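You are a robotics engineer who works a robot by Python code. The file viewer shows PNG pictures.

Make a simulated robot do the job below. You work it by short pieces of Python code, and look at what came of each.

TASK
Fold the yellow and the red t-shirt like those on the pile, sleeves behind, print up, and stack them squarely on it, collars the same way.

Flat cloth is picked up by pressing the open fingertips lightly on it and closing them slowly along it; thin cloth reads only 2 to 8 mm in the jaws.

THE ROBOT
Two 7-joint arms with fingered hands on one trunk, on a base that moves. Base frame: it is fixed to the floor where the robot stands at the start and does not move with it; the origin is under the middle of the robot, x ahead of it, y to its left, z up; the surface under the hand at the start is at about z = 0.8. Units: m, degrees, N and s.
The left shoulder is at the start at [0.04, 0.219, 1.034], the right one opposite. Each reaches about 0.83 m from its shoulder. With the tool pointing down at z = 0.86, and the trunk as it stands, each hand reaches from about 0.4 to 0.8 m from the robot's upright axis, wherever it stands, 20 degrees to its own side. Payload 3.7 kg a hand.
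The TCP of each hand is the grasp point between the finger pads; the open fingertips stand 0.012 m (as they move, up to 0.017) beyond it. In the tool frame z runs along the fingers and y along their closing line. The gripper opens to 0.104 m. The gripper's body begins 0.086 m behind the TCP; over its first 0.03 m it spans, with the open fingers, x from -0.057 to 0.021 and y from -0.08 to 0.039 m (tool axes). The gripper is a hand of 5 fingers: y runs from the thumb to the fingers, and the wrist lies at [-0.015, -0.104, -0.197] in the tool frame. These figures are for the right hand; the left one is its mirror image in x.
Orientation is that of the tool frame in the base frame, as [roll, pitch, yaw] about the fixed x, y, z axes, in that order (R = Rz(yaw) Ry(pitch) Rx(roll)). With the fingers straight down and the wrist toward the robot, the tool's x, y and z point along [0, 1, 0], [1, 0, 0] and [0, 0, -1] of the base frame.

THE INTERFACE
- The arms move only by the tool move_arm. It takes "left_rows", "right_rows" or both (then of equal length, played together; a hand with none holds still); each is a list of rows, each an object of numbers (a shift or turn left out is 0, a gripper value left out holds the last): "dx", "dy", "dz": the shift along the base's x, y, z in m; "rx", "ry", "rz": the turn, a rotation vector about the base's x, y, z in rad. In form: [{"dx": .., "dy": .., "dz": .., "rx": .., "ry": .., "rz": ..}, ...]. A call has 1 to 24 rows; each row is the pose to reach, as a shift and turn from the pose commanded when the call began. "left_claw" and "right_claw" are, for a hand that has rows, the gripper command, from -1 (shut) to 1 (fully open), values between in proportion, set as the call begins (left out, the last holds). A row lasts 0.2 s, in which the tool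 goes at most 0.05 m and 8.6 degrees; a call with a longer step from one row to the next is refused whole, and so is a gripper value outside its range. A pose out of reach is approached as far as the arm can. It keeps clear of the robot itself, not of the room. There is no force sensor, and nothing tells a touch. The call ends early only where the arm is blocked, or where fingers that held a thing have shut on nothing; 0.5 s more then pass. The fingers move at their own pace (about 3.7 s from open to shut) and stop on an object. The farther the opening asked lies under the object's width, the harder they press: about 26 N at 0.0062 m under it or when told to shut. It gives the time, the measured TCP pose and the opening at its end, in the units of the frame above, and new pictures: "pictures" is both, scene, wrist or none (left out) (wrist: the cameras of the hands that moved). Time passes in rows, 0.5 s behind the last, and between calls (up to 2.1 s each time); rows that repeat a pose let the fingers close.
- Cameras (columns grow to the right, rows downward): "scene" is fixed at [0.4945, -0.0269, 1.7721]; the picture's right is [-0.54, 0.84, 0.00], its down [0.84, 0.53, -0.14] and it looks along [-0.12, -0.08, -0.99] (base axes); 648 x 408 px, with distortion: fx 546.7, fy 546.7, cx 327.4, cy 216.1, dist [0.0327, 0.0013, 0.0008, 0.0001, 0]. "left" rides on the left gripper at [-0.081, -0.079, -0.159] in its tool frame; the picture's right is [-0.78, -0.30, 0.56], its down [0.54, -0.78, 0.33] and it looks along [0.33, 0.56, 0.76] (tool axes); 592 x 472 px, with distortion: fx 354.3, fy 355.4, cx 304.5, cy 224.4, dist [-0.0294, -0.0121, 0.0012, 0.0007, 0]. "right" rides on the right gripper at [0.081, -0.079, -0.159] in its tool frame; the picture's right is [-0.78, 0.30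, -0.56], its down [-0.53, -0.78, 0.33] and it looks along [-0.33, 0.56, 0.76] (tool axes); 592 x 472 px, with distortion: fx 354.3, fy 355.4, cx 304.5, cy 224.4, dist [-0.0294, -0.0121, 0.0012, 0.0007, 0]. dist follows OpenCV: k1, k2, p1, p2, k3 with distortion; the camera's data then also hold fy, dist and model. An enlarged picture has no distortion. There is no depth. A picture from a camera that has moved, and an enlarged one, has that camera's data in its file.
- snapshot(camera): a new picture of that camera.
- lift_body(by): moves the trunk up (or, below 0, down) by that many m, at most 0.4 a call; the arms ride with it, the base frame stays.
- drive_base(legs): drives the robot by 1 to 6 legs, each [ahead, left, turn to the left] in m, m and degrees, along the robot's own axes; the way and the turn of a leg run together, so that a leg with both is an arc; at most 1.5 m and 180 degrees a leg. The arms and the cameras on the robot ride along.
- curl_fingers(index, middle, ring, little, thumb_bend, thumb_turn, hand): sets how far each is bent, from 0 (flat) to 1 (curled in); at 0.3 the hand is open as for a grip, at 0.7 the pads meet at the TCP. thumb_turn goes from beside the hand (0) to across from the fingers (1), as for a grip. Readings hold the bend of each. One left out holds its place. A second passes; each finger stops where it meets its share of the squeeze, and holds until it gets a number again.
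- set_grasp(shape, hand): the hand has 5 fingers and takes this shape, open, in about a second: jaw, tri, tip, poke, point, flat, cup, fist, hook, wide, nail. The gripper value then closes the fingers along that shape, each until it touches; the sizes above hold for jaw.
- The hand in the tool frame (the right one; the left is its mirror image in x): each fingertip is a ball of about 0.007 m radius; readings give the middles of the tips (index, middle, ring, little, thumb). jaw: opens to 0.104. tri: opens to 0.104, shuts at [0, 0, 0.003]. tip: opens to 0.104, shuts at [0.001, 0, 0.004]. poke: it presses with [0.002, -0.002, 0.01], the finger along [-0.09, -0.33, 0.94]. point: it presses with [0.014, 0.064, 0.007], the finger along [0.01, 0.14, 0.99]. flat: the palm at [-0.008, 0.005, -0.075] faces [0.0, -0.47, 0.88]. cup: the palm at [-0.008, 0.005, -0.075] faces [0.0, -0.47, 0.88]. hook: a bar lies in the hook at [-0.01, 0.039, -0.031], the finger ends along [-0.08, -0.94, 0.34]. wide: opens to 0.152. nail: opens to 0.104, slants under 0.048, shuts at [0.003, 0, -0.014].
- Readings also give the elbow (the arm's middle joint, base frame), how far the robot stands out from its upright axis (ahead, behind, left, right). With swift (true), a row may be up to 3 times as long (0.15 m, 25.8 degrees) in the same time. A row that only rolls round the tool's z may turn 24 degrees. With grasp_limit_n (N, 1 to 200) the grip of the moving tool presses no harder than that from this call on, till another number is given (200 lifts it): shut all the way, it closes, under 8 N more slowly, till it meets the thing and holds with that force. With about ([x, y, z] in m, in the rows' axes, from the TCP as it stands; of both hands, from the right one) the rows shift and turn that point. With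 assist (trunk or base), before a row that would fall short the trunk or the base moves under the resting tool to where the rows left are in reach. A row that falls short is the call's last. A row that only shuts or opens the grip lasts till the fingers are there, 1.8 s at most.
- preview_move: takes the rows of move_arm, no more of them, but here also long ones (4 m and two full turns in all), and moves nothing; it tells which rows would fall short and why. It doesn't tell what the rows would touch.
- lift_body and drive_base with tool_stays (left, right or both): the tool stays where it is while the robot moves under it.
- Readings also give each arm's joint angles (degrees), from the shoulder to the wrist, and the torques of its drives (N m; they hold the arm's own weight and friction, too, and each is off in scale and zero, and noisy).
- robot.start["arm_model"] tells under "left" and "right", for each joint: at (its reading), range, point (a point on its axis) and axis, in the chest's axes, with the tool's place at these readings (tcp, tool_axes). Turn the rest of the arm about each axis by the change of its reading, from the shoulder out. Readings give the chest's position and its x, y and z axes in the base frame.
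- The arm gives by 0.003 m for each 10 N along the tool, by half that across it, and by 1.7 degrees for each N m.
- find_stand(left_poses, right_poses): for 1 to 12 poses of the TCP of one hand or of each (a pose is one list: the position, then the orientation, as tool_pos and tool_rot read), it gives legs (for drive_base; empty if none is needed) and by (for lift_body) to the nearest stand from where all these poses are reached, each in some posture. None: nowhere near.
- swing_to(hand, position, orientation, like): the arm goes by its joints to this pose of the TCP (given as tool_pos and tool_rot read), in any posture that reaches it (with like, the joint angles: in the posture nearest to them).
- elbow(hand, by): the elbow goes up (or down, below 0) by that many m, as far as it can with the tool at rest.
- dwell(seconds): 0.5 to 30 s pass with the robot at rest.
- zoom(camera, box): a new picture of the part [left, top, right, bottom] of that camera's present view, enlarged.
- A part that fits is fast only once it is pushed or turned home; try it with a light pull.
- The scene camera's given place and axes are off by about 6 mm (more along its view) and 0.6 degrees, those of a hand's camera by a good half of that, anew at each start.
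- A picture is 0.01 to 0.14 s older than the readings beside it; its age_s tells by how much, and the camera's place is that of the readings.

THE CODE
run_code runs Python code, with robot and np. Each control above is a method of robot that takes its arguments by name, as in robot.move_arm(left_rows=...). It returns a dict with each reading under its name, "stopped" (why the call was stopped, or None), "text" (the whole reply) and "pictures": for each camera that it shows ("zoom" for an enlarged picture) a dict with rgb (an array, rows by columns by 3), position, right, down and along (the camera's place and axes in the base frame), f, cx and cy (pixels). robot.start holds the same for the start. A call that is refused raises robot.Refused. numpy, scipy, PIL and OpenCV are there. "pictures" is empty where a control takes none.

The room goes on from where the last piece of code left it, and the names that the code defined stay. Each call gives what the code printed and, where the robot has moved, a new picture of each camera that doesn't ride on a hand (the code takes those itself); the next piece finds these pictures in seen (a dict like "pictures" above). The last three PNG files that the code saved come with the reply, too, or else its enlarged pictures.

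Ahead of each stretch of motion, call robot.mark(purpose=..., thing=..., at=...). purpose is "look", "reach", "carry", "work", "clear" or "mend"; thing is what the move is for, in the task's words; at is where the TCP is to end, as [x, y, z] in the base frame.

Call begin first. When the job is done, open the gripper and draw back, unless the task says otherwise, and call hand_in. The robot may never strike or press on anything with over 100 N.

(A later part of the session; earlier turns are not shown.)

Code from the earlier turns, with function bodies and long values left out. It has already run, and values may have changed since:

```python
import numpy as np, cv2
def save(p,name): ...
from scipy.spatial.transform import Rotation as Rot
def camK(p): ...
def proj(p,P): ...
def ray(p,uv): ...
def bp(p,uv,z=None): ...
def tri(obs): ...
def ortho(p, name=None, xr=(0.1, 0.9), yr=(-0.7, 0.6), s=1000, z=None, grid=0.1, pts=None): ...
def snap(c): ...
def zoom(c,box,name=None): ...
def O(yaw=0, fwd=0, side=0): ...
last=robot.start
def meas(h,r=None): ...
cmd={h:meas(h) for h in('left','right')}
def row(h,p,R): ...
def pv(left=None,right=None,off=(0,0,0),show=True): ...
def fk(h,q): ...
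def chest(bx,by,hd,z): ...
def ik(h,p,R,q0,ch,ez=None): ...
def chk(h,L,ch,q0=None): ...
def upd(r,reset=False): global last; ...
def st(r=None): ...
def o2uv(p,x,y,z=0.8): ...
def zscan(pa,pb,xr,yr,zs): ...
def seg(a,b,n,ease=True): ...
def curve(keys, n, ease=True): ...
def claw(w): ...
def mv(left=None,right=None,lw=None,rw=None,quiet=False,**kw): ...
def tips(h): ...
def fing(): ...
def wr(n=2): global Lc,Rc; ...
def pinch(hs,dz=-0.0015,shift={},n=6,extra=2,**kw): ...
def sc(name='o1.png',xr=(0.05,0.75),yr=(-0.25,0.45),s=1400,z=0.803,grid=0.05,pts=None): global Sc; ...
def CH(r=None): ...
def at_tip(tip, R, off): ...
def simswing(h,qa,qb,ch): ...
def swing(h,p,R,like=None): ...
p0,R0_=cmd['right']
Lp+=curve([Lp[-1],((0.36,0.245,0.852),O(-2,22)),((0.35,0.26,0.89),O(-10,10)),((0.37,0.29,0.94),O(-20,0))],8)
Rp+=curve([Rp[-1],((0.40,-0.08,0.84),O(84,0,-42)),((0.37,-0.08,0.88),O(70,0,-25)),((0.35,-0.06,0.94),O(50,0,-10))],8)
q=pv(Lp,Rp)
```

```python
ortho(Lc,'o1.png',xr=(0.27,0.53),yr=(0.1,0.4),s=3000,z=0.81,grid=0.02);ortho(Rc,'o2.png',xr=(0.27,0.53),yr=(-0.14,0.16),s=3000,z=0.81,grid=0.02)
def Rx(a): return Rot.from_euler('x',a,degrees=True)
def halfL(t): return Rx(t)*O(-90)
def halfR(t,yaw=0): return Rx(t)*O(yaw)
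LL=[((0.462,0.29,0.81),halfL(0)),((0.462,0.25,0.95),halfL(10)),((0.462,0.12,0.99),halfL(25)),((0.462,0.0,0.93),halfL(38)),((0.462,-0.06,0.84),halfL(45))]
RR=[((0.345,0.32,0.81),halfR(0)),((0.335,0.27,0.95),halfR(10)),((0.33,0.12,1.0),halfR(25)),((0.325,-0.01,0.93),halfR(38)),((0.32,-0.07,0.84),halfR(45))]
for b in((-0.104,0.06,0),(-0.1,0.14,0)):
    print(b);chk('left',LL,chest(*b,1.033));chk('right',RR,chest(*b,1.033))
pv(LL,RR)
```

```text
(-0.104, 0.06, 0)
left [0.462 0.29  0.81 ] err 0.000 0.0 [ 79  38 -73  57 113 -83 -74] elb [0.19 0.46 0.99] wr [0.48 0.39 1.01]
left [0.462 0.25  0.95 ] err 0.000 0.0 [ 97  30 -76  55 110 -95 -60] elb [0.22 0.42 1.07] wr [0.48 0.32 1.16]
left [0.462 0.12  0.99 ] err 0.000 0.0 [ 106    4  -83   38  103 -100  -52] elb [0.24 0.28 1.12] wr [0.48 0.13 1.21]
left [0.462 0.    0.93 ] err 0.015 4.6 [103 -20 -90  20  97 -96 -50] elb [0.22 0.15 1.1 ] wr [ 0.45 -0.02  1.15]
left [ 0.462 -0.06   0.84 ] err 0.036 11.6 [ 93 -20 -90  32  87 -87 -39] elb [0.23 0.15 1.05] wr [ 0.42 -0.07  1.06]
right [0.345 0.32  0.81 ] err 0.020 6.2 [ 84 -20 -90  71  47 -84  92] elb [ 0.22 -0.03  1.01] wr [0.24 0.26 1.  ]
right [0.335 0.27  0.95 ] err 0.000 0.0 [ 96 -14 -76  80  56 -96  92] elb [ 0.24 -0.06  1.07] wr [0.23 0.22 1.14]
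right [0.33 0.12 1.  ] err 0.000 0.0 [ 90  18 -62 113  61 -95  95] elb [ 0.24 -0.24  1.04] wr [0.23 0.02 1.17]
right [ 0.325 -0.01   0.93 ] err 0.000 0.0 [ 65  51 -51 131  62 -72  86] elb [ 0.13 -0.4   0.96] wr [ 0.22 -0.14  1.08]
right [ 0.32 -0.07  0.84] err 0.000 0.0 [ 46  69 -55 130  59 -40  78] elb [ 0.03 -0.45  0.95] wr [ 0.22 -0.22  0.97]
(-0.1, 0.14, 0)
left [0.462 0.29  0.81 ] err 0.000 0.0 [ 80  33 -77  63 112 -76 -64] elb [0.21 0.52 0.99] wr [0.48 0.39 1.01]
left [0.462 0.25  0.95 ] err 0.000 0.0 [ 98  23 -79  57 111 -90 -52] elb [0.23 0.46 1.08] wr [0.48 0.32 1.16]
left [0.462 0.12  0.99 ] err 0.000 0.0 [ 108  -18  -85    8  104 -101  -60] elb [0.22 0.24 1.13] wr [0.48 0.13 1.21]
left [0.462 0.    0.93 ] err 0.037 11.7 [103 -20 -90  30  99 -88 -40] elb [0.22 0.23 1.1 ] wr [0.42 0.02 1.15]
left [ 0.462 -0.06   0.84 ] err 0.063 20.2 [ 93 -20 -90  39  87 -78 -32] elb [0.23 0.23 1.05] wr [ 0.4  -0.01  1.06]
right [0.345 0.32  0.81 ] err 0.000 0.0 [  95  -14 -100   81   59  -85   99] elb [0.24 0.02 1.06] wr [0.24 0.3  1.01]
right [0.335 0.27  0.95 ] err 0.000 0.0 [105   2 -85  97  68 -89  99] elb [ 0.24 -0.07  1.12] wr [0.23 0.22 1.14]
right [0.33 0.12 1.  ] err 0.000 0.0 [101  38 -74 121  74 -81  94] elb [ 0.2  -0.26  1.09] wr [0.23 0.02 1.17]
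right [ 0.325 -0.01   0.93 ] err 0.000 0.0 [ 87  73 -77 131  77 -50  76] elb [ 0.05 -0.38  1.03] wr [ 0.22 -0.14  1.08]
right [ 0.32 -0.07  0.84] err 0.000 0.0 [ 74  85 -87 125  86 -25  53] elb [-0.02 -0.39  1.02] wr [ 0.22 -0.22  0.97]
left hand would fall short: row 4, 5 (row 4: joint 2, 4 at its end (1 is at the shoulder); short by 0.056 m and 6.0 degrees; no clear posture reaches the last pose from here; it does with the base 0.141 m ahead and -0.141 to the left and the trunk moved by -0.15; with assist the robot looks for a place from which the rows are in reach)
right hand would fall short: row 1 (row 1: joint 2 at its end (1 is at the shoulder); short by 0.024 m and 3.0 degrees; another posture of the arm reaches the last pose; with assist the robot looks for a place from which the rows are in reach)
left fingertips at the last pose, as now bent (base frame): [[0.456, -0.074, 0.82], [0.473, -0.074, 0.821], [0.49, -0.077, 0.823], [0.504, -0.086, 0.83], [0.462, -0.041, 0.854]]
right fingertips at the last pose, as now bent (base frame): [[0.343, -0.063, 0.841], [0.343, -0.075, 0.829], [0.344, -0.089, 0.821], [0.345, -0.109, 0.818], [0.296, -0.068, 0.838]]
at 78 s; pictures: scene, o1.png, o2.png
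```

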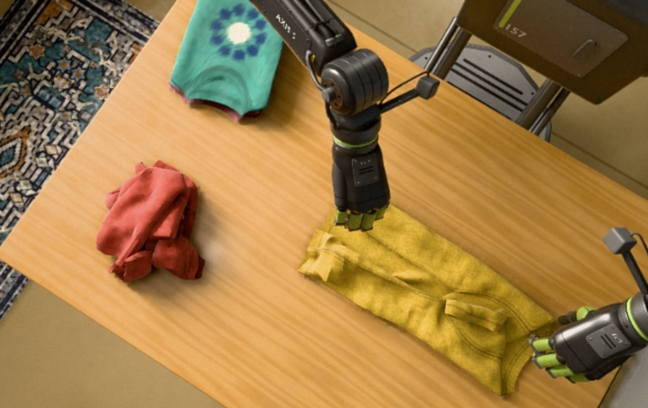

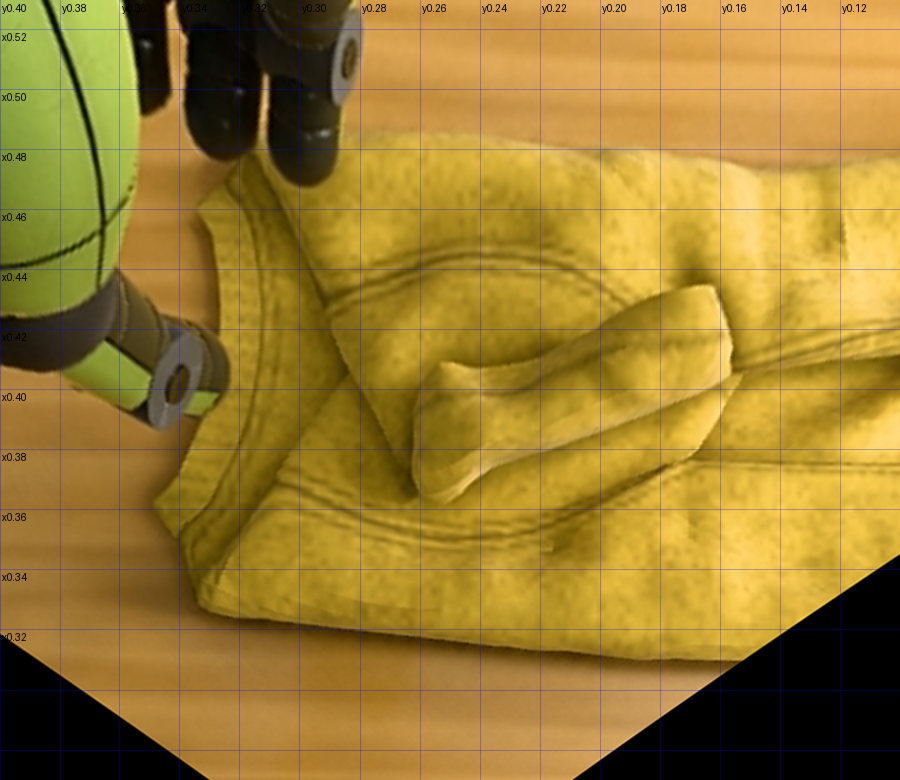

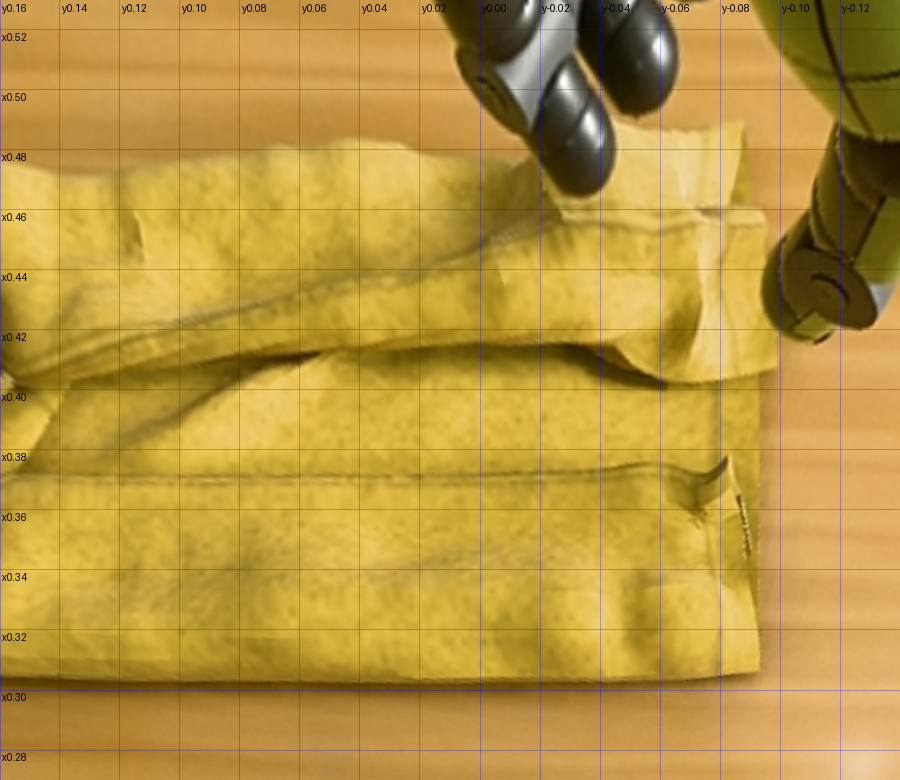

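```python
for yw in (15,25):
    chk('right',[((0.351,0.32,0.86),halfR(0,yw)),((0.351,0.32,0.81),halfR(0,yw)),((0.34,0.29,0.92),halfR(10,yw)),((0.335,0.21,0.98),halfR(22,yw))],CH())
ql=chk('left',[((0.47,0.285,0.81),halfL(0)),((0.467,0.265,0.92),halfL(10)),((0.465,0.20,0.975),halfL(22))],CH())
qr=np.array([100,0,-80,90,60,-90,95.])
for b in((-0.104,-0.11,0),(-0.07,-0.11,0)):
    print(b)
    chk('left',[((0.465,0.03,0.975),halfL(22)),((0.463,-0.03,0.92),halfL(42)),((0.462,-0.07,0.84),halfL(55)),((0.462,-0.06,0.82),halfL(0))],chest(*b,1.033),ql)
    chk('right',[((0.335,0.04,0.98),halfR(22,15)),((0.328,-0.03,0.92),halfR(42,10)),((0.325,-0.07,0.84),halfR(55,0)),((0.33,-0.055,0.82),halfR(0,0))],chest(*b,1.033),qr)
pv([((0.47,0.285,0.86),halfL(0)),((0.47,0.285,0.81),halfL(0)),((0.467,0.265,0.92),halfL(10)),((0.465,0.20,0.975),halfL(22))],[((0.351,0.32,0.86),halfR(0,20)),((0.351,0.32,0.81),halfR(0,20)),((0.34,0.29,0.92),halfR(10,20)),((0.335,0.21,0.98),halfR(22,20))]);
```

```text
right [0.351 0.32  0.86 ] err 0.008 2.5 [ 94 -20 -90  68  58 -78  77] elb [ 0.23 -0.03  1.05] wr [0.25 0.26 1.06]
right [0.351 0.32  0.81 ] err 0.008 2.5 [ 85 -20 -90  68  49 -77  77] elb [ 0.22 -0.03  1.01] wr [0.25 0.26 1.01]
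right [0.34 0.29 0.92] err 0.000 0.0 [ 92 -12 -79  81  54 -84  80] elb [ 0.24 -0.07  1.05] wr [0.24 0.21 1.11]
right [0.335 0.21  0.98 ] err 0.000 0.0 [ 91   7 -69 103  56 -83  84] elb [ 0.25 -0.18  1.05] wr [0.24 0.1  1.15]
right [0.351 0.32  0.86 ] err 0.001 0.3 [ 94 -20 -90  66  60 -73  67] elb [ 0.22 -0.03  1.05] wr [0.26 0.26 1.06]
right [0.351 0.32  0.81 ] err 0.001 0.3 [ 85 -20 -90  66  52 -73  67] elb [ 0.22 -0.03  1.01] wr [0.26 0.26 1.01]
right [0.34 0.29 0.92] err 0.000 0.0 [ 92  -9 -79  83  56 -77  71] elb [ 0.24 -0.09  1.05] wr [0.25 0.2  1.1 ]
right [0.335 0.21  0.98 ] err 0.000 0.0 [ 90  10 -70 104  58 -76  75] elb [ 0.25 -0.19  1.04] wr [0.25 0.08 1.14]
left [0.47  0.285 0.81 ] err 0.000 0.0 [ 81  36 -76  54 115 -83 -75] elb [0.2  0.45 1.  ] wr [0.48 0.39 1.01]
left [0.467 0.265 0.92 ] err 0.000 0.0 [ 95  32 -79  55 110 -92 -63] elb [0.21 0.43 1.06] wr [0.48 0.33 1.13]
left [0.465 0.2   0.975] err 0.000 0.0 [104  17 -83  49 106 -99 -55] elb [0.23 0.36 1.11] wr [0.48 0.22 1.2 ]
(-0.104, -0.11, 0)
left [0.465 0.03  0.975] err 0.000 0.0 [104  18 -83  49 106 -99 -55] elb [0.23 0.19 1.11] wr [0.48 0.05 1.2 ]
left [ 0.463 -0.03   0.92 ] err 0.000 0.0 [ 102    0  -93   41   96 -100  -50] elb [0.25 0.09 1.1 ] wr [ 0.48 -0.08  1.14]
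left [ 0.462 -0.07   0.84 ] err 0.000 0.1 [  91  -20  -91   15   76 -100  -56] elb [ 0.23 -0.02  1.04] wr [ 0.48 -0.17  1.04]
left [ 0.462 -0.06   0.82 ] err 0.000 0.0 [ 75  19 -62  61  96 -80 -54] elb [0.23 0.2  0.96] wr [0.48 0.04 1.02]
right [0.335 0.04  0.98 ] err 0.000 0.0 [ 96   8 -75 102  60 -78  88] elb [ 0.25 -0.36  1.07] wr [ 0.24 -0.07  1.15]
right [ 0.328 -0.03   0.92 ] err 0.000 0.0 [ 75  30 -72 123  43 -64 100] elb [ 0.21 -0.47  0.97] wr [ 0.23 -0.19  1.04]
right [ 0.325 -0.07   0.84 ] err 0.000 0.0 [ 54  40 -70 126  28 -49 109] elb [ 0.15 -0.52  0.89] wr [ 0.22 -0.24  0.94]
right [ 0.33  -0.055  0.82 ] err 0.000 0.0 [ 85  10 -89 108  49 -97  96] elb [ 0.25 -0.36  1.01] wr [ 0.23 -0.07  1.02]
(-0.07, -0.11, 0)
left [0.465 0.03  0.975] err 0.000 0.0 [104  24 -82  64 107 -97 -47] elb [0.26 0.22 1.11] wr [0.48 0.05 1.2 ]
left [ 0.463 -0.03   0.92 ] err 0.000 0.0 [ 103    7  -93   57   98 -100  -40] elb [0.28 0.13 1.1 ] wr [ 0.48 -0.08  1.14]
left [ 0.462 -0.07   0.84 ] err 0.000 0.0 [  95   -8 -101   44   91  -99  -39] elb [0.28 0.04 1.06] wr [ 0.48 -0.17  1.04]
left [ 0.462 -0.06   0.82 ] err 0.000 0.0 [ 80  27 -77  74 106 -70 -49] elb [0.26 0.24 0.99] wr [0.48 0.04 1.02]
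right [0.335 0.04  0.98 ] err 0.000 0.0 [ 97   8 -75 108  60 -82  93] elb [ 0.28 -0.35  1.08] wr [ 0.24 -0.07  1.15]
right [ 0.328 -0.03   0.92 ] err 0.000 0.0 [ 76  30 -73 130  40 -68 105] elb [ 0.25 -0.47  0.97] wr [ 0.23 -0.19  1.04]
right [ 0.325 -0.07   0.84 ] err 0.000 0.0 [ 54  42 -73 132  23 -53 115] elb [ 0.17 -0.53  0.89] wr [ 0.22 -0.24  0.94]
right [ 0.33  -0.055  0.82 ] err 0.000 0.0 [  86    9  -90  114   50 -100  102] elb [ 0.28 -0.36  1.01] wr [ 0.23 -0.07  1.02]
every row is in reach
left fingertips at the last pose, as now bent (base frame): [[0.459, 0.179, 0.962], [0.476, 0.18, 0.962], [0.493, 0.177, 0.966], [0.507, 0.172, 0.976], [0.465, 0.223, 0.981]]
right fingertips at the last pose, as now bent (base frame): [[0.355, 0.224, 0.981], [0.36, 0.209, 0.975], [0.367, 0.194, 0.974], [0.373, 0.176, 0.979], [0.313, 0.204, 0.974]]
at 78 s; pictures: scene
```

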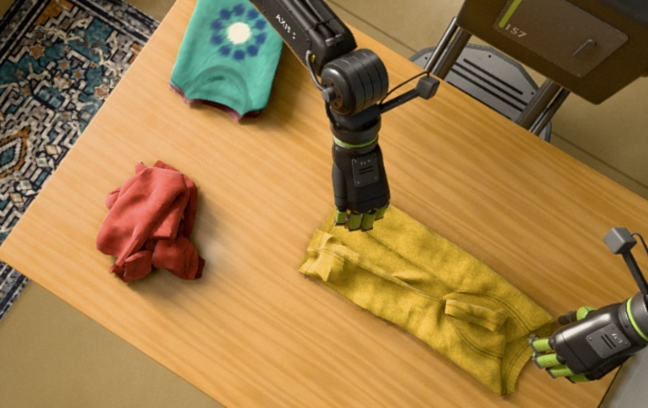

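```python
gR=(np.array([0.353,0.312,0.8095]),halfR(0,10));gL=(np.array([0.468,0.283,0.8095]),halfL(0))
Lp=curve([cmd['left'],((0.455,0.288,0.90),O(-75)),(gL[0]+[0,0,0.035],gL[1])],12)
Lp+=seg(Lp[-1],gL,4)
Rp=curve([cmd['right'],((0.35,0.12,0.925),O(30)),((0.352,0.27,0.885),O(14)),(gR[0]+[0,0,0.035],gR[1])],12)
Rp+=seg(Rp[-1],gR,4)
q=pv(Lp,Rp)
if 'every row' in q['text']:
    robot.mark(purpose='reach',thing='yellow t-shirt',at=list(gL[0]))
    r=mv(Lp,Rp,0.031,0.031);wr();fing()
```

```text
right hand would fall short: row 13, 14, 15, 16 (row 13: joint 2 at its end (1 is at the shoulder); short by 0.004 m and 0.0 degrees; no clear posture reaches the last pose from here; it does with the base 0.071 m ahead and 0.071 to the left; it does with the tool turned by [15.0, 3.0, 0.0] degrees about the base axes; with assist the robot looks for a place from which the rows are in reach)
left fingertips at the last pose, as now bent (base frame): [[0.462, 0.259, 0.805], [0.479, 0.26, 0.805], [0.496, 0.259, 0.809], [0.51, 0.258, 0.821], [0.468, 0.307, 0.806]]
right fingertips at the last pose, as now bent (base frame): [[0.375, 0.322, 0.806], [0.378, 0.305, 0.806], [0.381, 0.29, 0.81], [0.385, 0.274, 0.822], [0.329, 0.308, 0.807]]
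at 78 s; pictures: scene
```

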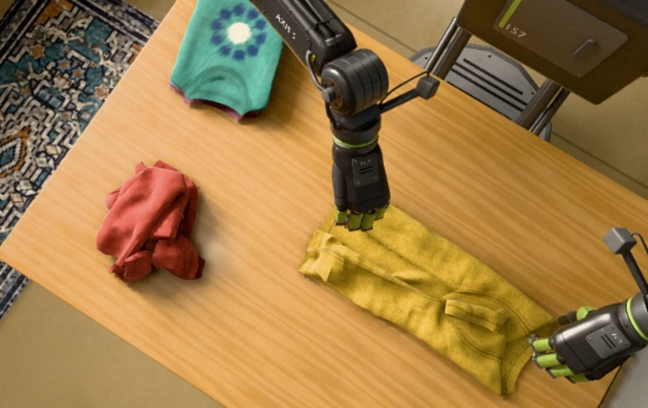

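```python
gR=(np.array([0.353,0.311,0.8095]),halfR(2,15))
Rp=curve([cmd['right'],((0.35,0.12,0.925),O(30)),((0.352,0.27,0.885),halfR(2,17)),(gR[0]+[0,0,0.035],gR[1])],12)
Rp+=seg(Rp[-1],gR,4)
q=pv(Lp,Rp)
if 'every row' in q['text']:
    robot.mark(purpose='reach',thing='yellow t-shirt',at=list(gL[0]))
    r=mv(Lp,Rp,0.031,0.031);wr();fing()
```

```text
every row is in reach
left fingertips at the last pose, as now bent (base frame): [[0.462, 0.259, 0.805], [0.479, 0.26, 0.805], [0.496, 0.259, 0.809], [0.51, 0.258, 0.821], [0.468, 0.307, 0.806]]
right fingertips at the last pose, as now bent (base frame): [[0.374, 0.323, 0.806], [0.378, 0.307, 0.805], [0.383, 0.291, 0.809], [0.388, 0.276, 0.82], [0.33, 0.305, 0.806]]
t 81.7 stopped None base [-0.104, 0.0603, 0.3] chest [-0.1036, 0.0622, 1.0332]
  left [0.4683, 0.2834, 0.8099] [179.7, -0.3, -0.1] w 0.0313 cmd [0.468  0.283  0.8095] q [80.8, 37.2, -75.5, 56.0, 114.5, -81.9, -74.3] elb [0.1961, 0.4561, 0.996]
  right [0.3528, 0.312, 0.8118] [179.4, -1.8, 105.1] w 0.0316 cmd [0.353  0.311  0.8095] q [88.7, -20.2, -93.5, 68.0, 53.3, -75.6, 79.7] elb [0.2249, -0.0299, 1.0259]
left bend [0.59, 0.58, 0.58, 0.58, 0.58, 1.0] 
 tool [[-0.0059, 0.022, 0.0042], [0.0109, 0.0232, 0.0048], [0.0277, 0.0247, 0.0003], [0.0421, 0.0249, -0.012], [-0.0002, -0.0229, 0.0031]] 
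 tq [23.35, -0.66, 4.46, 0.03, 0.39, 0.0, 0.03]
right bend [0.58, 0.58, 0.58, 0.58, 0.58, 1.0] 
 tool [[0.0056, 0.0223, 0.0039], [-0.011, 0.0227, 0.0049], [-0.0276, 0.0236, 0.0], [-0.0435, 0.0248, -0.0122], [0.0002, -0.0227, 0.0037]] 
 tq [12.61, -1.68, 3.8, -0.33, -0.38, 0.1, -0.09]
at 82 s; pictures: scene, w.png
```

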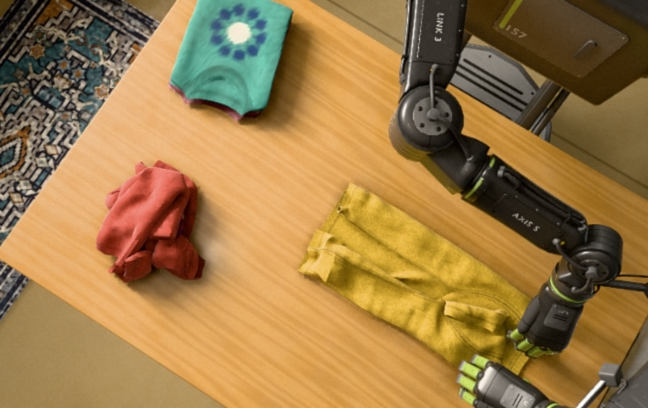

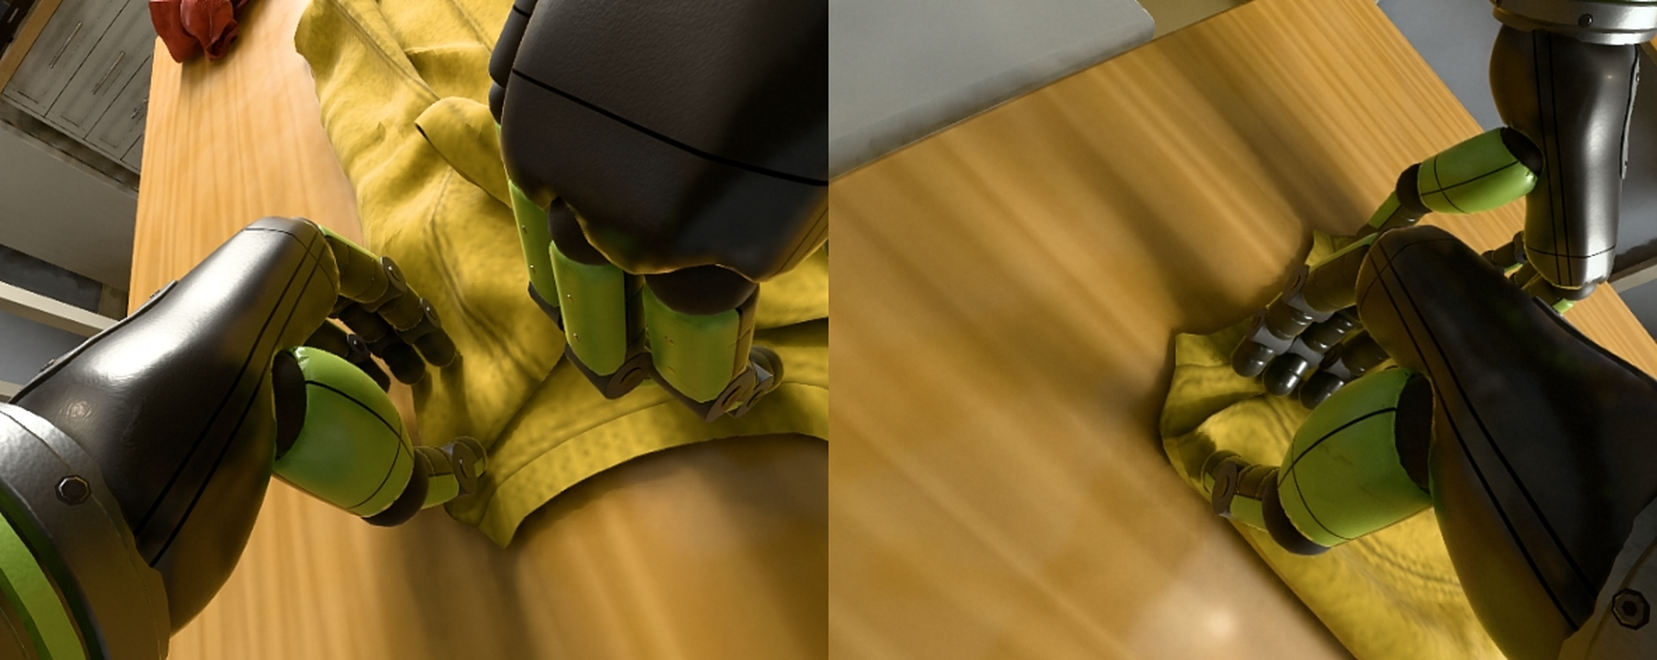

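```python
def pinch2(spec,n=5,extra=3,**kw):
    # spec: hand -> (dz, shift along the closing line toward the fingers)
    a={}
    for h,(dz,s) in spec.items():
        p,R=cmd[h];y=R.apply([0,1,0]);y[2]=0;y/=np.linalg.norm(y)
        a[h]=[(p+[0,0,dz]+y*s*min(1,(i+1)/(n-1)),R) for i in range(n+extra)]
    return mv(a.get('left'),a.get('right'),0,0,**kw)
robot.mark(purpose='work',thing='yellow t-shirt',at=[0.462,-0.07,0.84])
r=pinch2({'left':(-0.002,0.008),'right':(0,0.004)},extra=2);fing();wr()
```

```text
t 83.6 stopped None base [-0.104, 0.0603, 0.3] chest [-0.1047, 0.062, 1.0331]
  left [0.4677, 0.2746, 0.8099] [179.8, -0.1, -0.1] w 0.0 cmd [0.468  0.275  0.8075] q [80.7, 36.4, -75.5, 56.2, 114.2, -81.6, -73.4] elb [0.198, 0.4521, 0.9961]
  right [0.357, 0.3133, 0.8119] [179.4, -1.8, 105.2] w 0.0 cmd [0.3569 0.312  0.8095] q [88.5, -20.7, -93.4, 66.3, 53.5, -75.0, 78.5] elb [0.2241, -0.0279, 1.025]
left bend [0.69, 0.71, 0.72, 0.72, 0.7, 1.0] 
 tool [[-0.005, 0.0055, 0.0047], [0.0117, 0.0039, 0.0039], [0.0275, 0.0008, 0.0004], [0.0428, 0.0019, -0.0121], [0.0, -0.0092, 0.0036]] 
 tq [20.96, 0.72, 3.01, 0.21, -0.08, 0.28, -0.01]
right bend [0.7, 0.71, 0.72, 0.72, 0.7, 1.0] 
 tool [[0.0072, 0.0016, 0.004], [-0.0094, 0.0026, 0.0048], [-0.0283, -0.0001, -0.0007], [-0.0427, 0.0006, -0.0124], [0.0001, -0.0085, 0.0033]] 
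 tq [12.04, -0.95, 3.27, -0.12, -0.43, 0.05, -0.04]
at 84 s; pictures: scene, w.png
```

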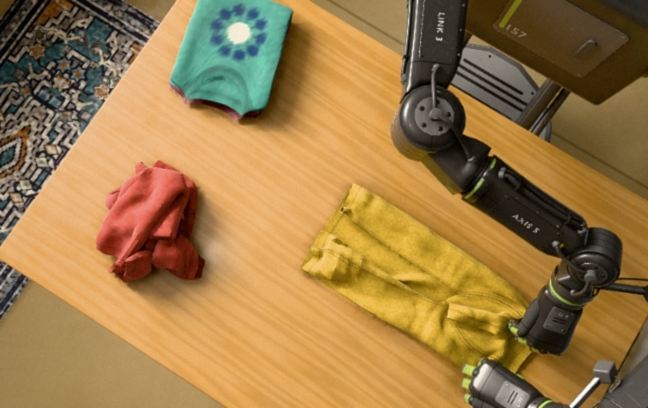

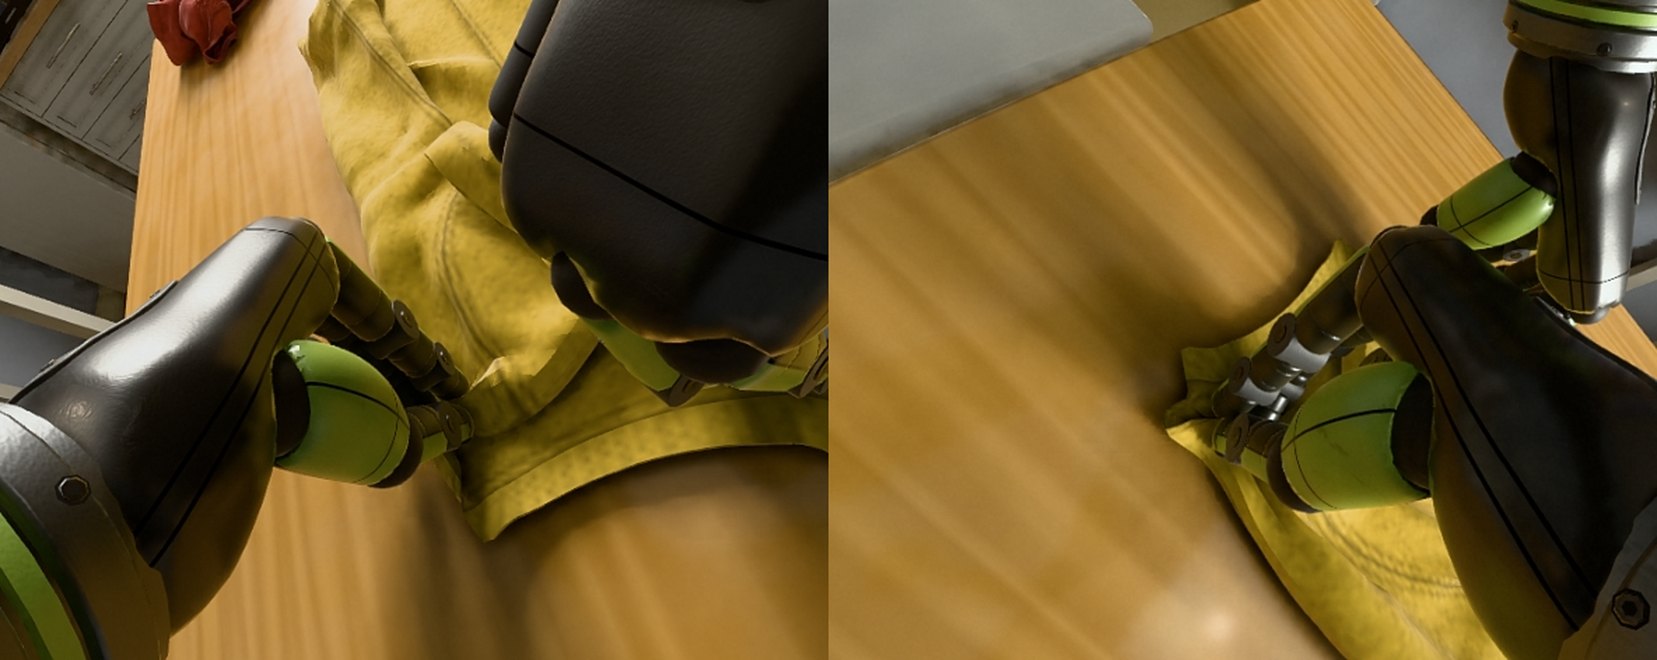

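```python
Lp=curve([cmd['left'],((0.467,0.282,0.84),halfL(3)),((0.465,0.268,0.895),halfL(10)),((0.463,0.205,0.955),halfL(22))],9)
Rp=curve([cmd['right'],((0.35,0.30,0.84),halfR(5,15)),((0.342,0.272,0.895),halfR(12,15)),((0.337,0.205,0.955),halfR(22,12))],9)
q=pv(Lp,Rp)
if 'every row' in q['text']:
    r=mv(Lp,Rp);wr();fing()
```

```text
every row is in reach
left fingertips at the last pose, as now bent (base frame): [[0.457, 0.202, 0.948], [0.474, 0.203, 0.949], [0.491, 0.205, 0.955], [0.506, 0.198, 0.965], [0.463, 0.214, 0.955]]
right fingertips at the last pose, as now bent (base frame): [[0.338, 0.213, 0.954], [0.342, 0.201, 0.948], [0.343, 0.18, 0.945], [0.347, 0.162, 0.95], [0.328, 0.204, 0.952]]
t 86.4 stopped None base [-0.104, 0.0603, 0.3] chest [-0.1028, 0.0604, 1.0337]
  left [0.4634, 0.2045, 0.9541] [-158.2, 0.2, 0.2] w 0.0 cmd [0.463 0.205 0.955] q [101.5, 20.1, -82.1, 53.5, 104.4, -97.0, -53.0] elb [0.232, 0.3699, 1.0981]
  right [0.337, 0.2053, 0.955] [175.6, -21.3, 102.9] w 0.0 cmd [0.337 0.205 0.955] q [97.0, 9.5, -79.8, 104.2, 59.5, -76.5, 93.0] elb [0.248, -0.191, 1.0761]
left bend [0.67, 0.71, 0.72, 0.72, 0.7, 1.0] 
 tool [[-0.0067, 0.0068, 0.0047], [0.0131, 0.0028, 0.0041], [0.0275, 0.0008, 0.0004], [0.0428, 0.0019, -0.0121], [-0.0001, -0.0077, 0.0029]] 
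 tq [25.91, -0.87, 5.1, -1.11, 0.27, 0.19, 0.12]
right bend [0.7, 0.7, 0.72, 0.72, 0.7, 1.0] 
 tool [[0.0072, 0.0016, 0.004], [-0.007, 0.0038, 0.0049], [-0.0283, -0.0001, -0.0007], [-0.0427, 0.0006, -0.0124], [0.001, -0.0096, 0.0042]] 
 tq [15.76, -1.0, 6.4, -0.52, -0.73, 0.37, -0.04]
at 87 s; pictures: scene, w.png
```

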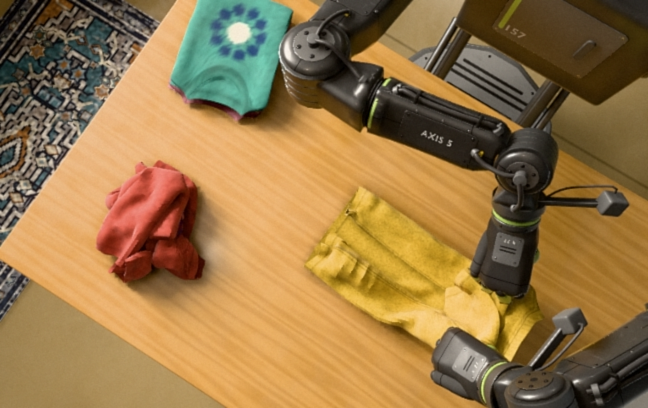

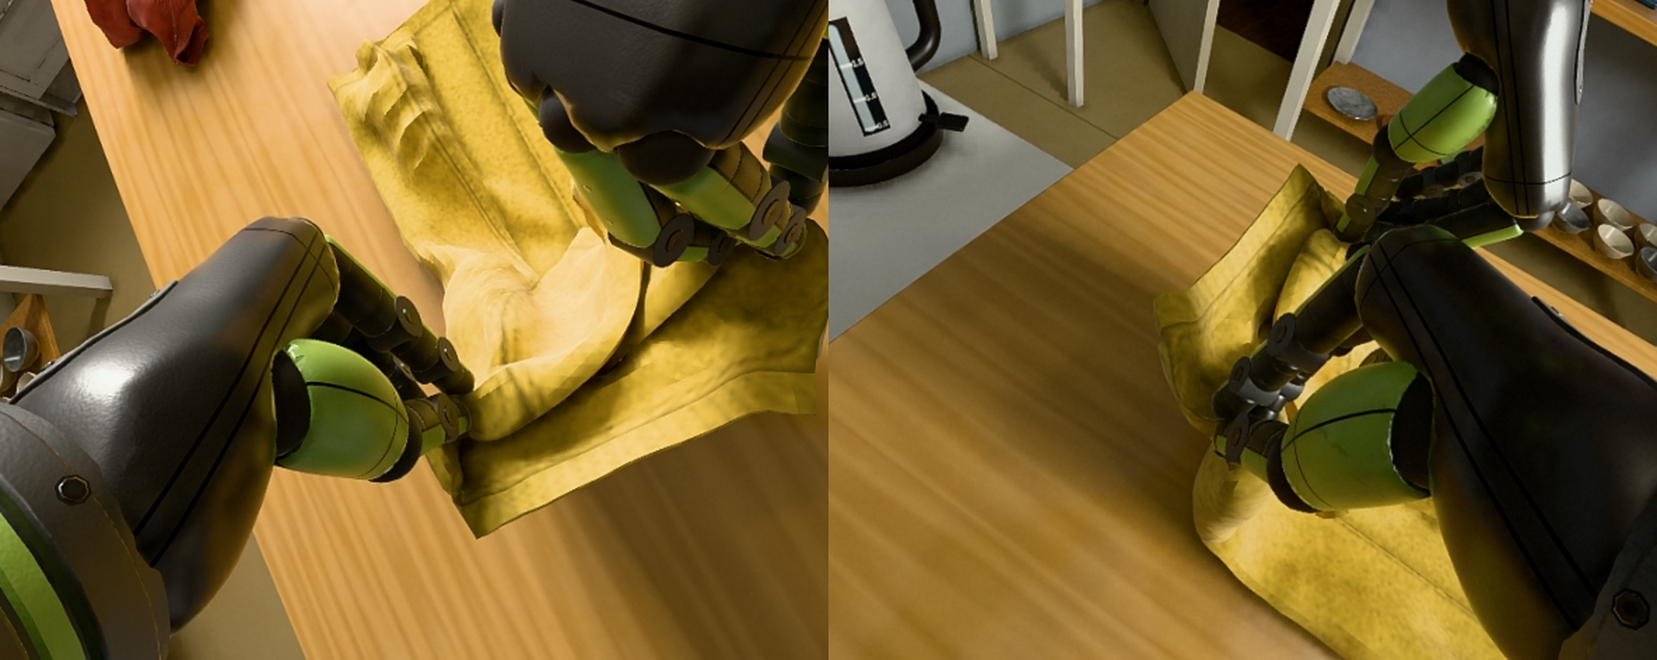

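```python
sc(z=0.808)
ortho(Lc,'o2.png',xr=(0.27,0.55),yr=(-0.14,0.3),s=2000,z=0.808,grid=0.02)
for b in((-0.07,-0.16,0),(-0.06,-0.2,0)):
    print(b)
    chk('left',[((0.463+b[0]+0.104,0.205+b[1]-0.06,0.955),halfL(22)),((0.46,-0.01,0.92),halfL(50)),((0.458,-0.04,0.865),halfL(70)),((0.458,-0.09,0.87),halfL(70)),((0.46,-0.04,0.82),halfL(0))],chest(*b,1.033))
    chk('right',[((0.337+b[0]+0.104,0.205+b[1]-0.06,0.955),halfR(22,12)),((0.33,-0.01,0.92),halfR(50,10)),((0.33,-0.04,0.87),halfR(70,0)),((0.33,-0.09,0.875),halfR(70,0)),((0.33,-0.04,0.82),halfR(0,0))],chest(*b,1.033))
```

```text
(-0.07, -0.16, 0)
left [ 0.497 -0.015  0.955] err 0.000 0.0 [101  20 -82  53 104 -97 -54] elb [0.27 0.15 1.1 ] wr [0.51 0.01 1.18]
left [ 0.46 -0.01  0.92] err 0.000 0.0 [ 103   14  -95   65   93 -104  -41] elb [0.27 0.12 1.1 ] wr [ 0.47 -0.09  1.13]
left [ 0.458 -0.04   0.865] err 0.000 0.0 [  97   -2 -106   54   85 -108  -39] elb [0.28 0.03 1.07] wr [ 0.47 -0.19  1.03]
left [ 0.458 -0.09   0.87 ] err 0.000 0.0 [  96  -12 -105   41   85 -109  -42] elb [ 0.27 -0.03  1.06] wr [ 0.47 -0.24  1.04]
left [ 0.46 -0.04  0.82] err 0.000 0.0 [ 79  36 -74  76 108 -74 -54] elb [0.23 0.23 0.99] wr [0.47 0.06 1.02]
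right [ 0.371 -0.015  0.955] err 0.000 0.0 [ 97   9 -80 104  59 -76  93] elb [ 0.28 -0.41  1.07] wr [ 0.27 -0.12  1.12]
right [ 0.33 -0.01  0.92] err 0.000 0.0 [ 73  19 -76 123  29 -65 114] elb [ 0.26 -0.46  0.95] wr [ 0.23 -0.18  1.02]
right [ 0.33 -0.04  0.87] err 0.000 0.0 [ 48  28 -71 125  10 -48 125] elb [ 0.19 -0.51  0.85] wr [ 0.23 -0.23  0.92]
right [ 0.33  -0.09   0.875] err 0.000 0.0 [ 49  38 -70 130  14 -43 125] elb [ 0.17 -0.56  0.87] wr [ 0.23 -0.28  0.93]
right [ 0.33 -0.04  0.82] err 0.000 0.0 [  80   -3  -85  102   44 -105   97] elb [ 0.28 -0.34  0.98] wr [ 0.23 -0.06  1.02]
(-0.06, -0.2, 0)
left [ 0.507 -0.055  0.955] err 0.000 0.0 [101  20 -82  53 104 -97 -54] elb [0.28 0.11 1.1 ] wr [ 0.52 -0.03  1.18]
left [ 0.46 -0.01  0.92] err 0.000 0.0 [ 103   22  -94   72   93 -104  -41] elb [0.27 0.12 1.1 ] wr [ 0.47 -0.09  1.13]
left [ 0.458 -0.04   0.865] err 0.000 0.0 [  98    7 -105   65   84 -108  -36] elb [0.29 0.04 1.07] wr [ 0.47 -0.19  1.03]
left [ 0.458 -0.09   0.87 ] err 0.000 0.0 [  97   -2 -104   56   85 -110  -36] elb [ 0.29 -0.01  1.07] wr [ 0.47 -0.24  1.04]
left [ 0.46 -0.04  0.82] err 0.000 0.0 [ 78  42 -74  78 111 -75 -58] elb [0.22 0.22 0.99] wr [0.47 0.06 1.02]
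right [ 0.381 -0.055  0.955] err 0.000 0.0 [ 97   9 -80 104  59 -76  93] elb [ 0.29 -0.45  1.07] wr [ 0.28 -0.16  1.12]
right [ 0.33 -0.01  0.92] err 0.000 0.0 [ 74  11 -78 119  26 -68 117] elb [ 0.28 -0.46  0.95] wr [ 0.23 -0.18  1.02]
right [ 0.33 -0.04  0.87] err 0.000 0.0 [ 50  21 -75 122   5 -52 129] elb [ 0.22 -0.51  0.84] wr [ 0.23 -0.23  0.92]
right [ 0.33  -0.09   0.875] err 0.000 0.0 [ 51  31 -73 128   9 -48 129] elb [ 0.2  -0.56  0.86] wr [ 0.23 -0.28  0.93]
right [ 0.33 -0.04  0.82] err 0.000 0.0 [  80  -11  -85   95   44 -105   98] elb [ 0.28 -0.34  0.98] wr [ 0.23 -0.06  1.02]
at 87 s; pictures: o1.png, o2.png
```

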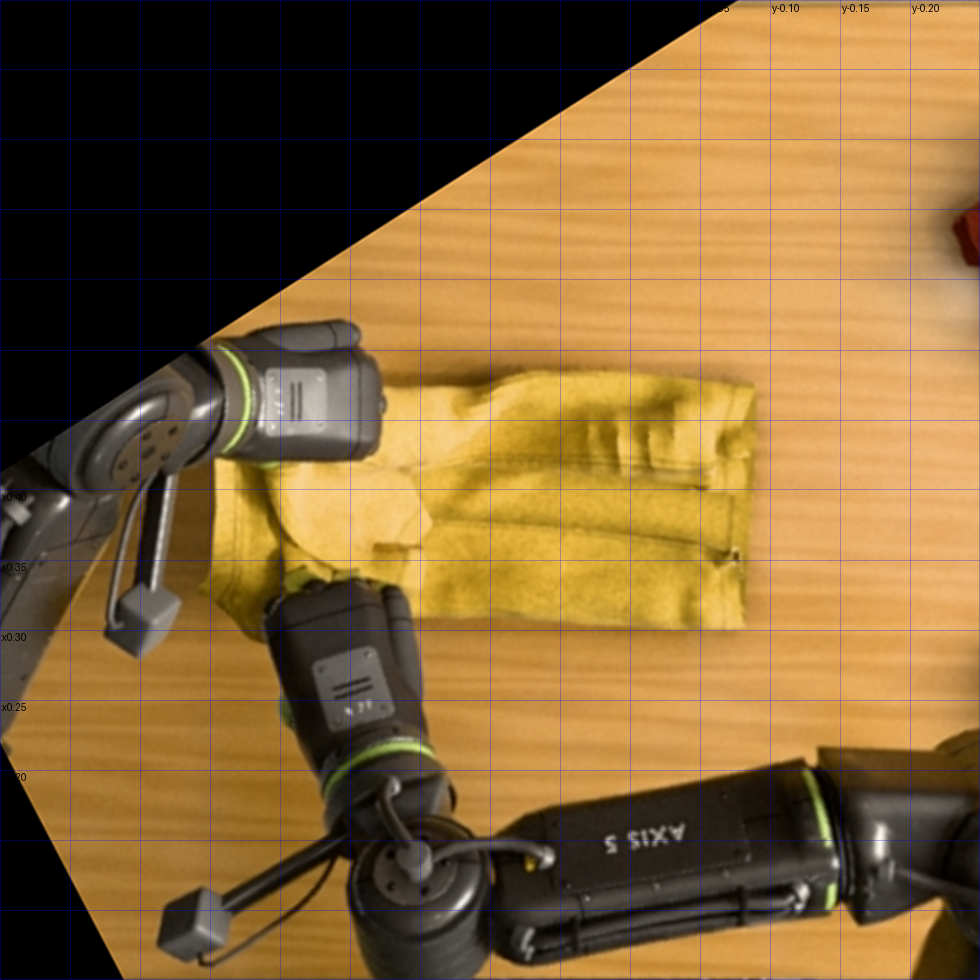

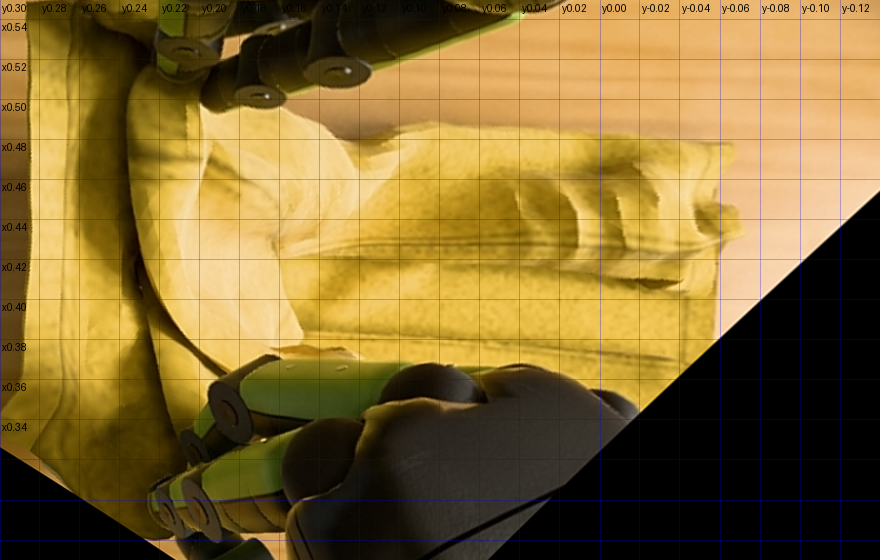

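```python
r=robot.drive_base(legs=[[0.015,-0.16,0]]);upd(r,True);st()
def hL(t,yaw=-90): return Rx(t)*O(yaw)
Lp=curve([cmd['left'],((0.463,0.0,0.915),hL(46,-80)),((0.456,-0.033,0.862),hL(65,-74))],9)
Rp=curve([cmd['right'],((0.337,0.0,0.915),halfR(44,8)),((0.328,-0.033,0.864),halfR(60,4))],9)
q=pv(Lp,Rp);wr()
```

```text
t 89.2 stopped None base [-0.0903, -0.0995, 0.5] chest [-0.0872, -0.0998, 1.0338]
  left [0.4788, 0.0455, 0.9539] [-158.1, 0.1, 0.3] w 0.0 cmd [0.4788 0.0455 0.9539] q [101.5, 20.1, -82.2, 53.7, 104.3, -96.9, -52.9] elb [0.2471, 0.2111, 1.098]
  right [0.3527, 0.0463, 0.9549] [175.2, -21.5, 103.3] w 0.0 cmd [0.3527 0.0463 0.9549] q [96.9, 9.6, -79.9, 104.5, 59.0, -76.4, 93.2] elb [0.2641, -0.3511, 1.076]
every row is in reach
left fingertips at the last pose, as now bent (base frame): [[0.45, -0.032, 0.853], [0.469, -0.029, 0.862], [0.482, -0.03, 0.87], [0.497, -0.04, 0.877], [0.454, -0.027, 0.867]]
right fingertips at the last pose, as now bent (base frame): [[0.329, -0.026, 0.868], [0.332, -0.031, 0.855], [0.33, -0.047, 0.84], [0.332, -0.065, 0.833], [0.319, -0.03, 0.863]]
at 90 s; pictures: scene, w.png
```

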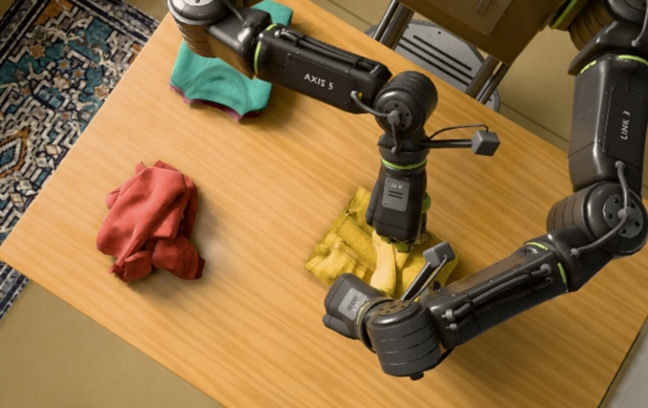

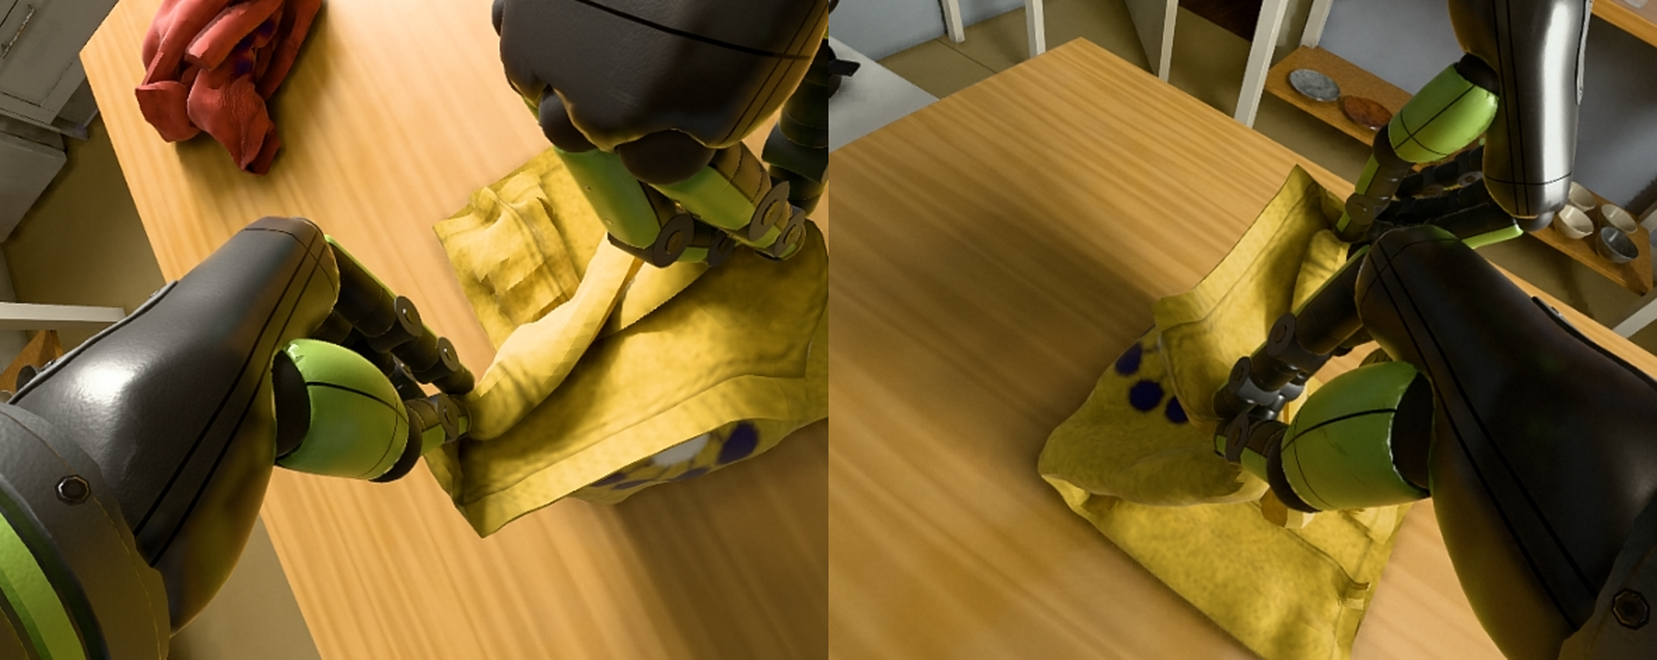

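```python
r=mv(Lp[:5],Rp[:5],quiet=True);print(last['right_elbow'])
if last['right_elbow'][2]>0.97:
    r=mv(Lp[5:],Rp[5:])
wr();sc(z=0.815)
```

```text
[0.239, -0.4449, 0.9839]
t 92.8 stopped None base [-0.0903, -0.0996, 0.5] chest [-0.0879, -0.1005, 1.0339]
  left [0.4556, -0.0331, 0.8622] [-115.8, -14.6, 6.6] w 0.0 cmd [ 0.456 -0.033  0.862] q [95.9, -6.3, -100.5, 51.6, 76.9, -103.3, -25.0] elb [0.261, 0.0662, 1.063]
  right [0.3275, -0.0334, 0.8642] [173.1, -59.6, 98.0] w 0.0 cmd [ 0.328 -0.033  0.864] q [58.9, 38.7, -76.0, 128.0, 19.4, -46.0, 119.4] elb [0.176, -0.5009, 0.905]
at 94 s; pictures: scene, w.png, o1.png
```

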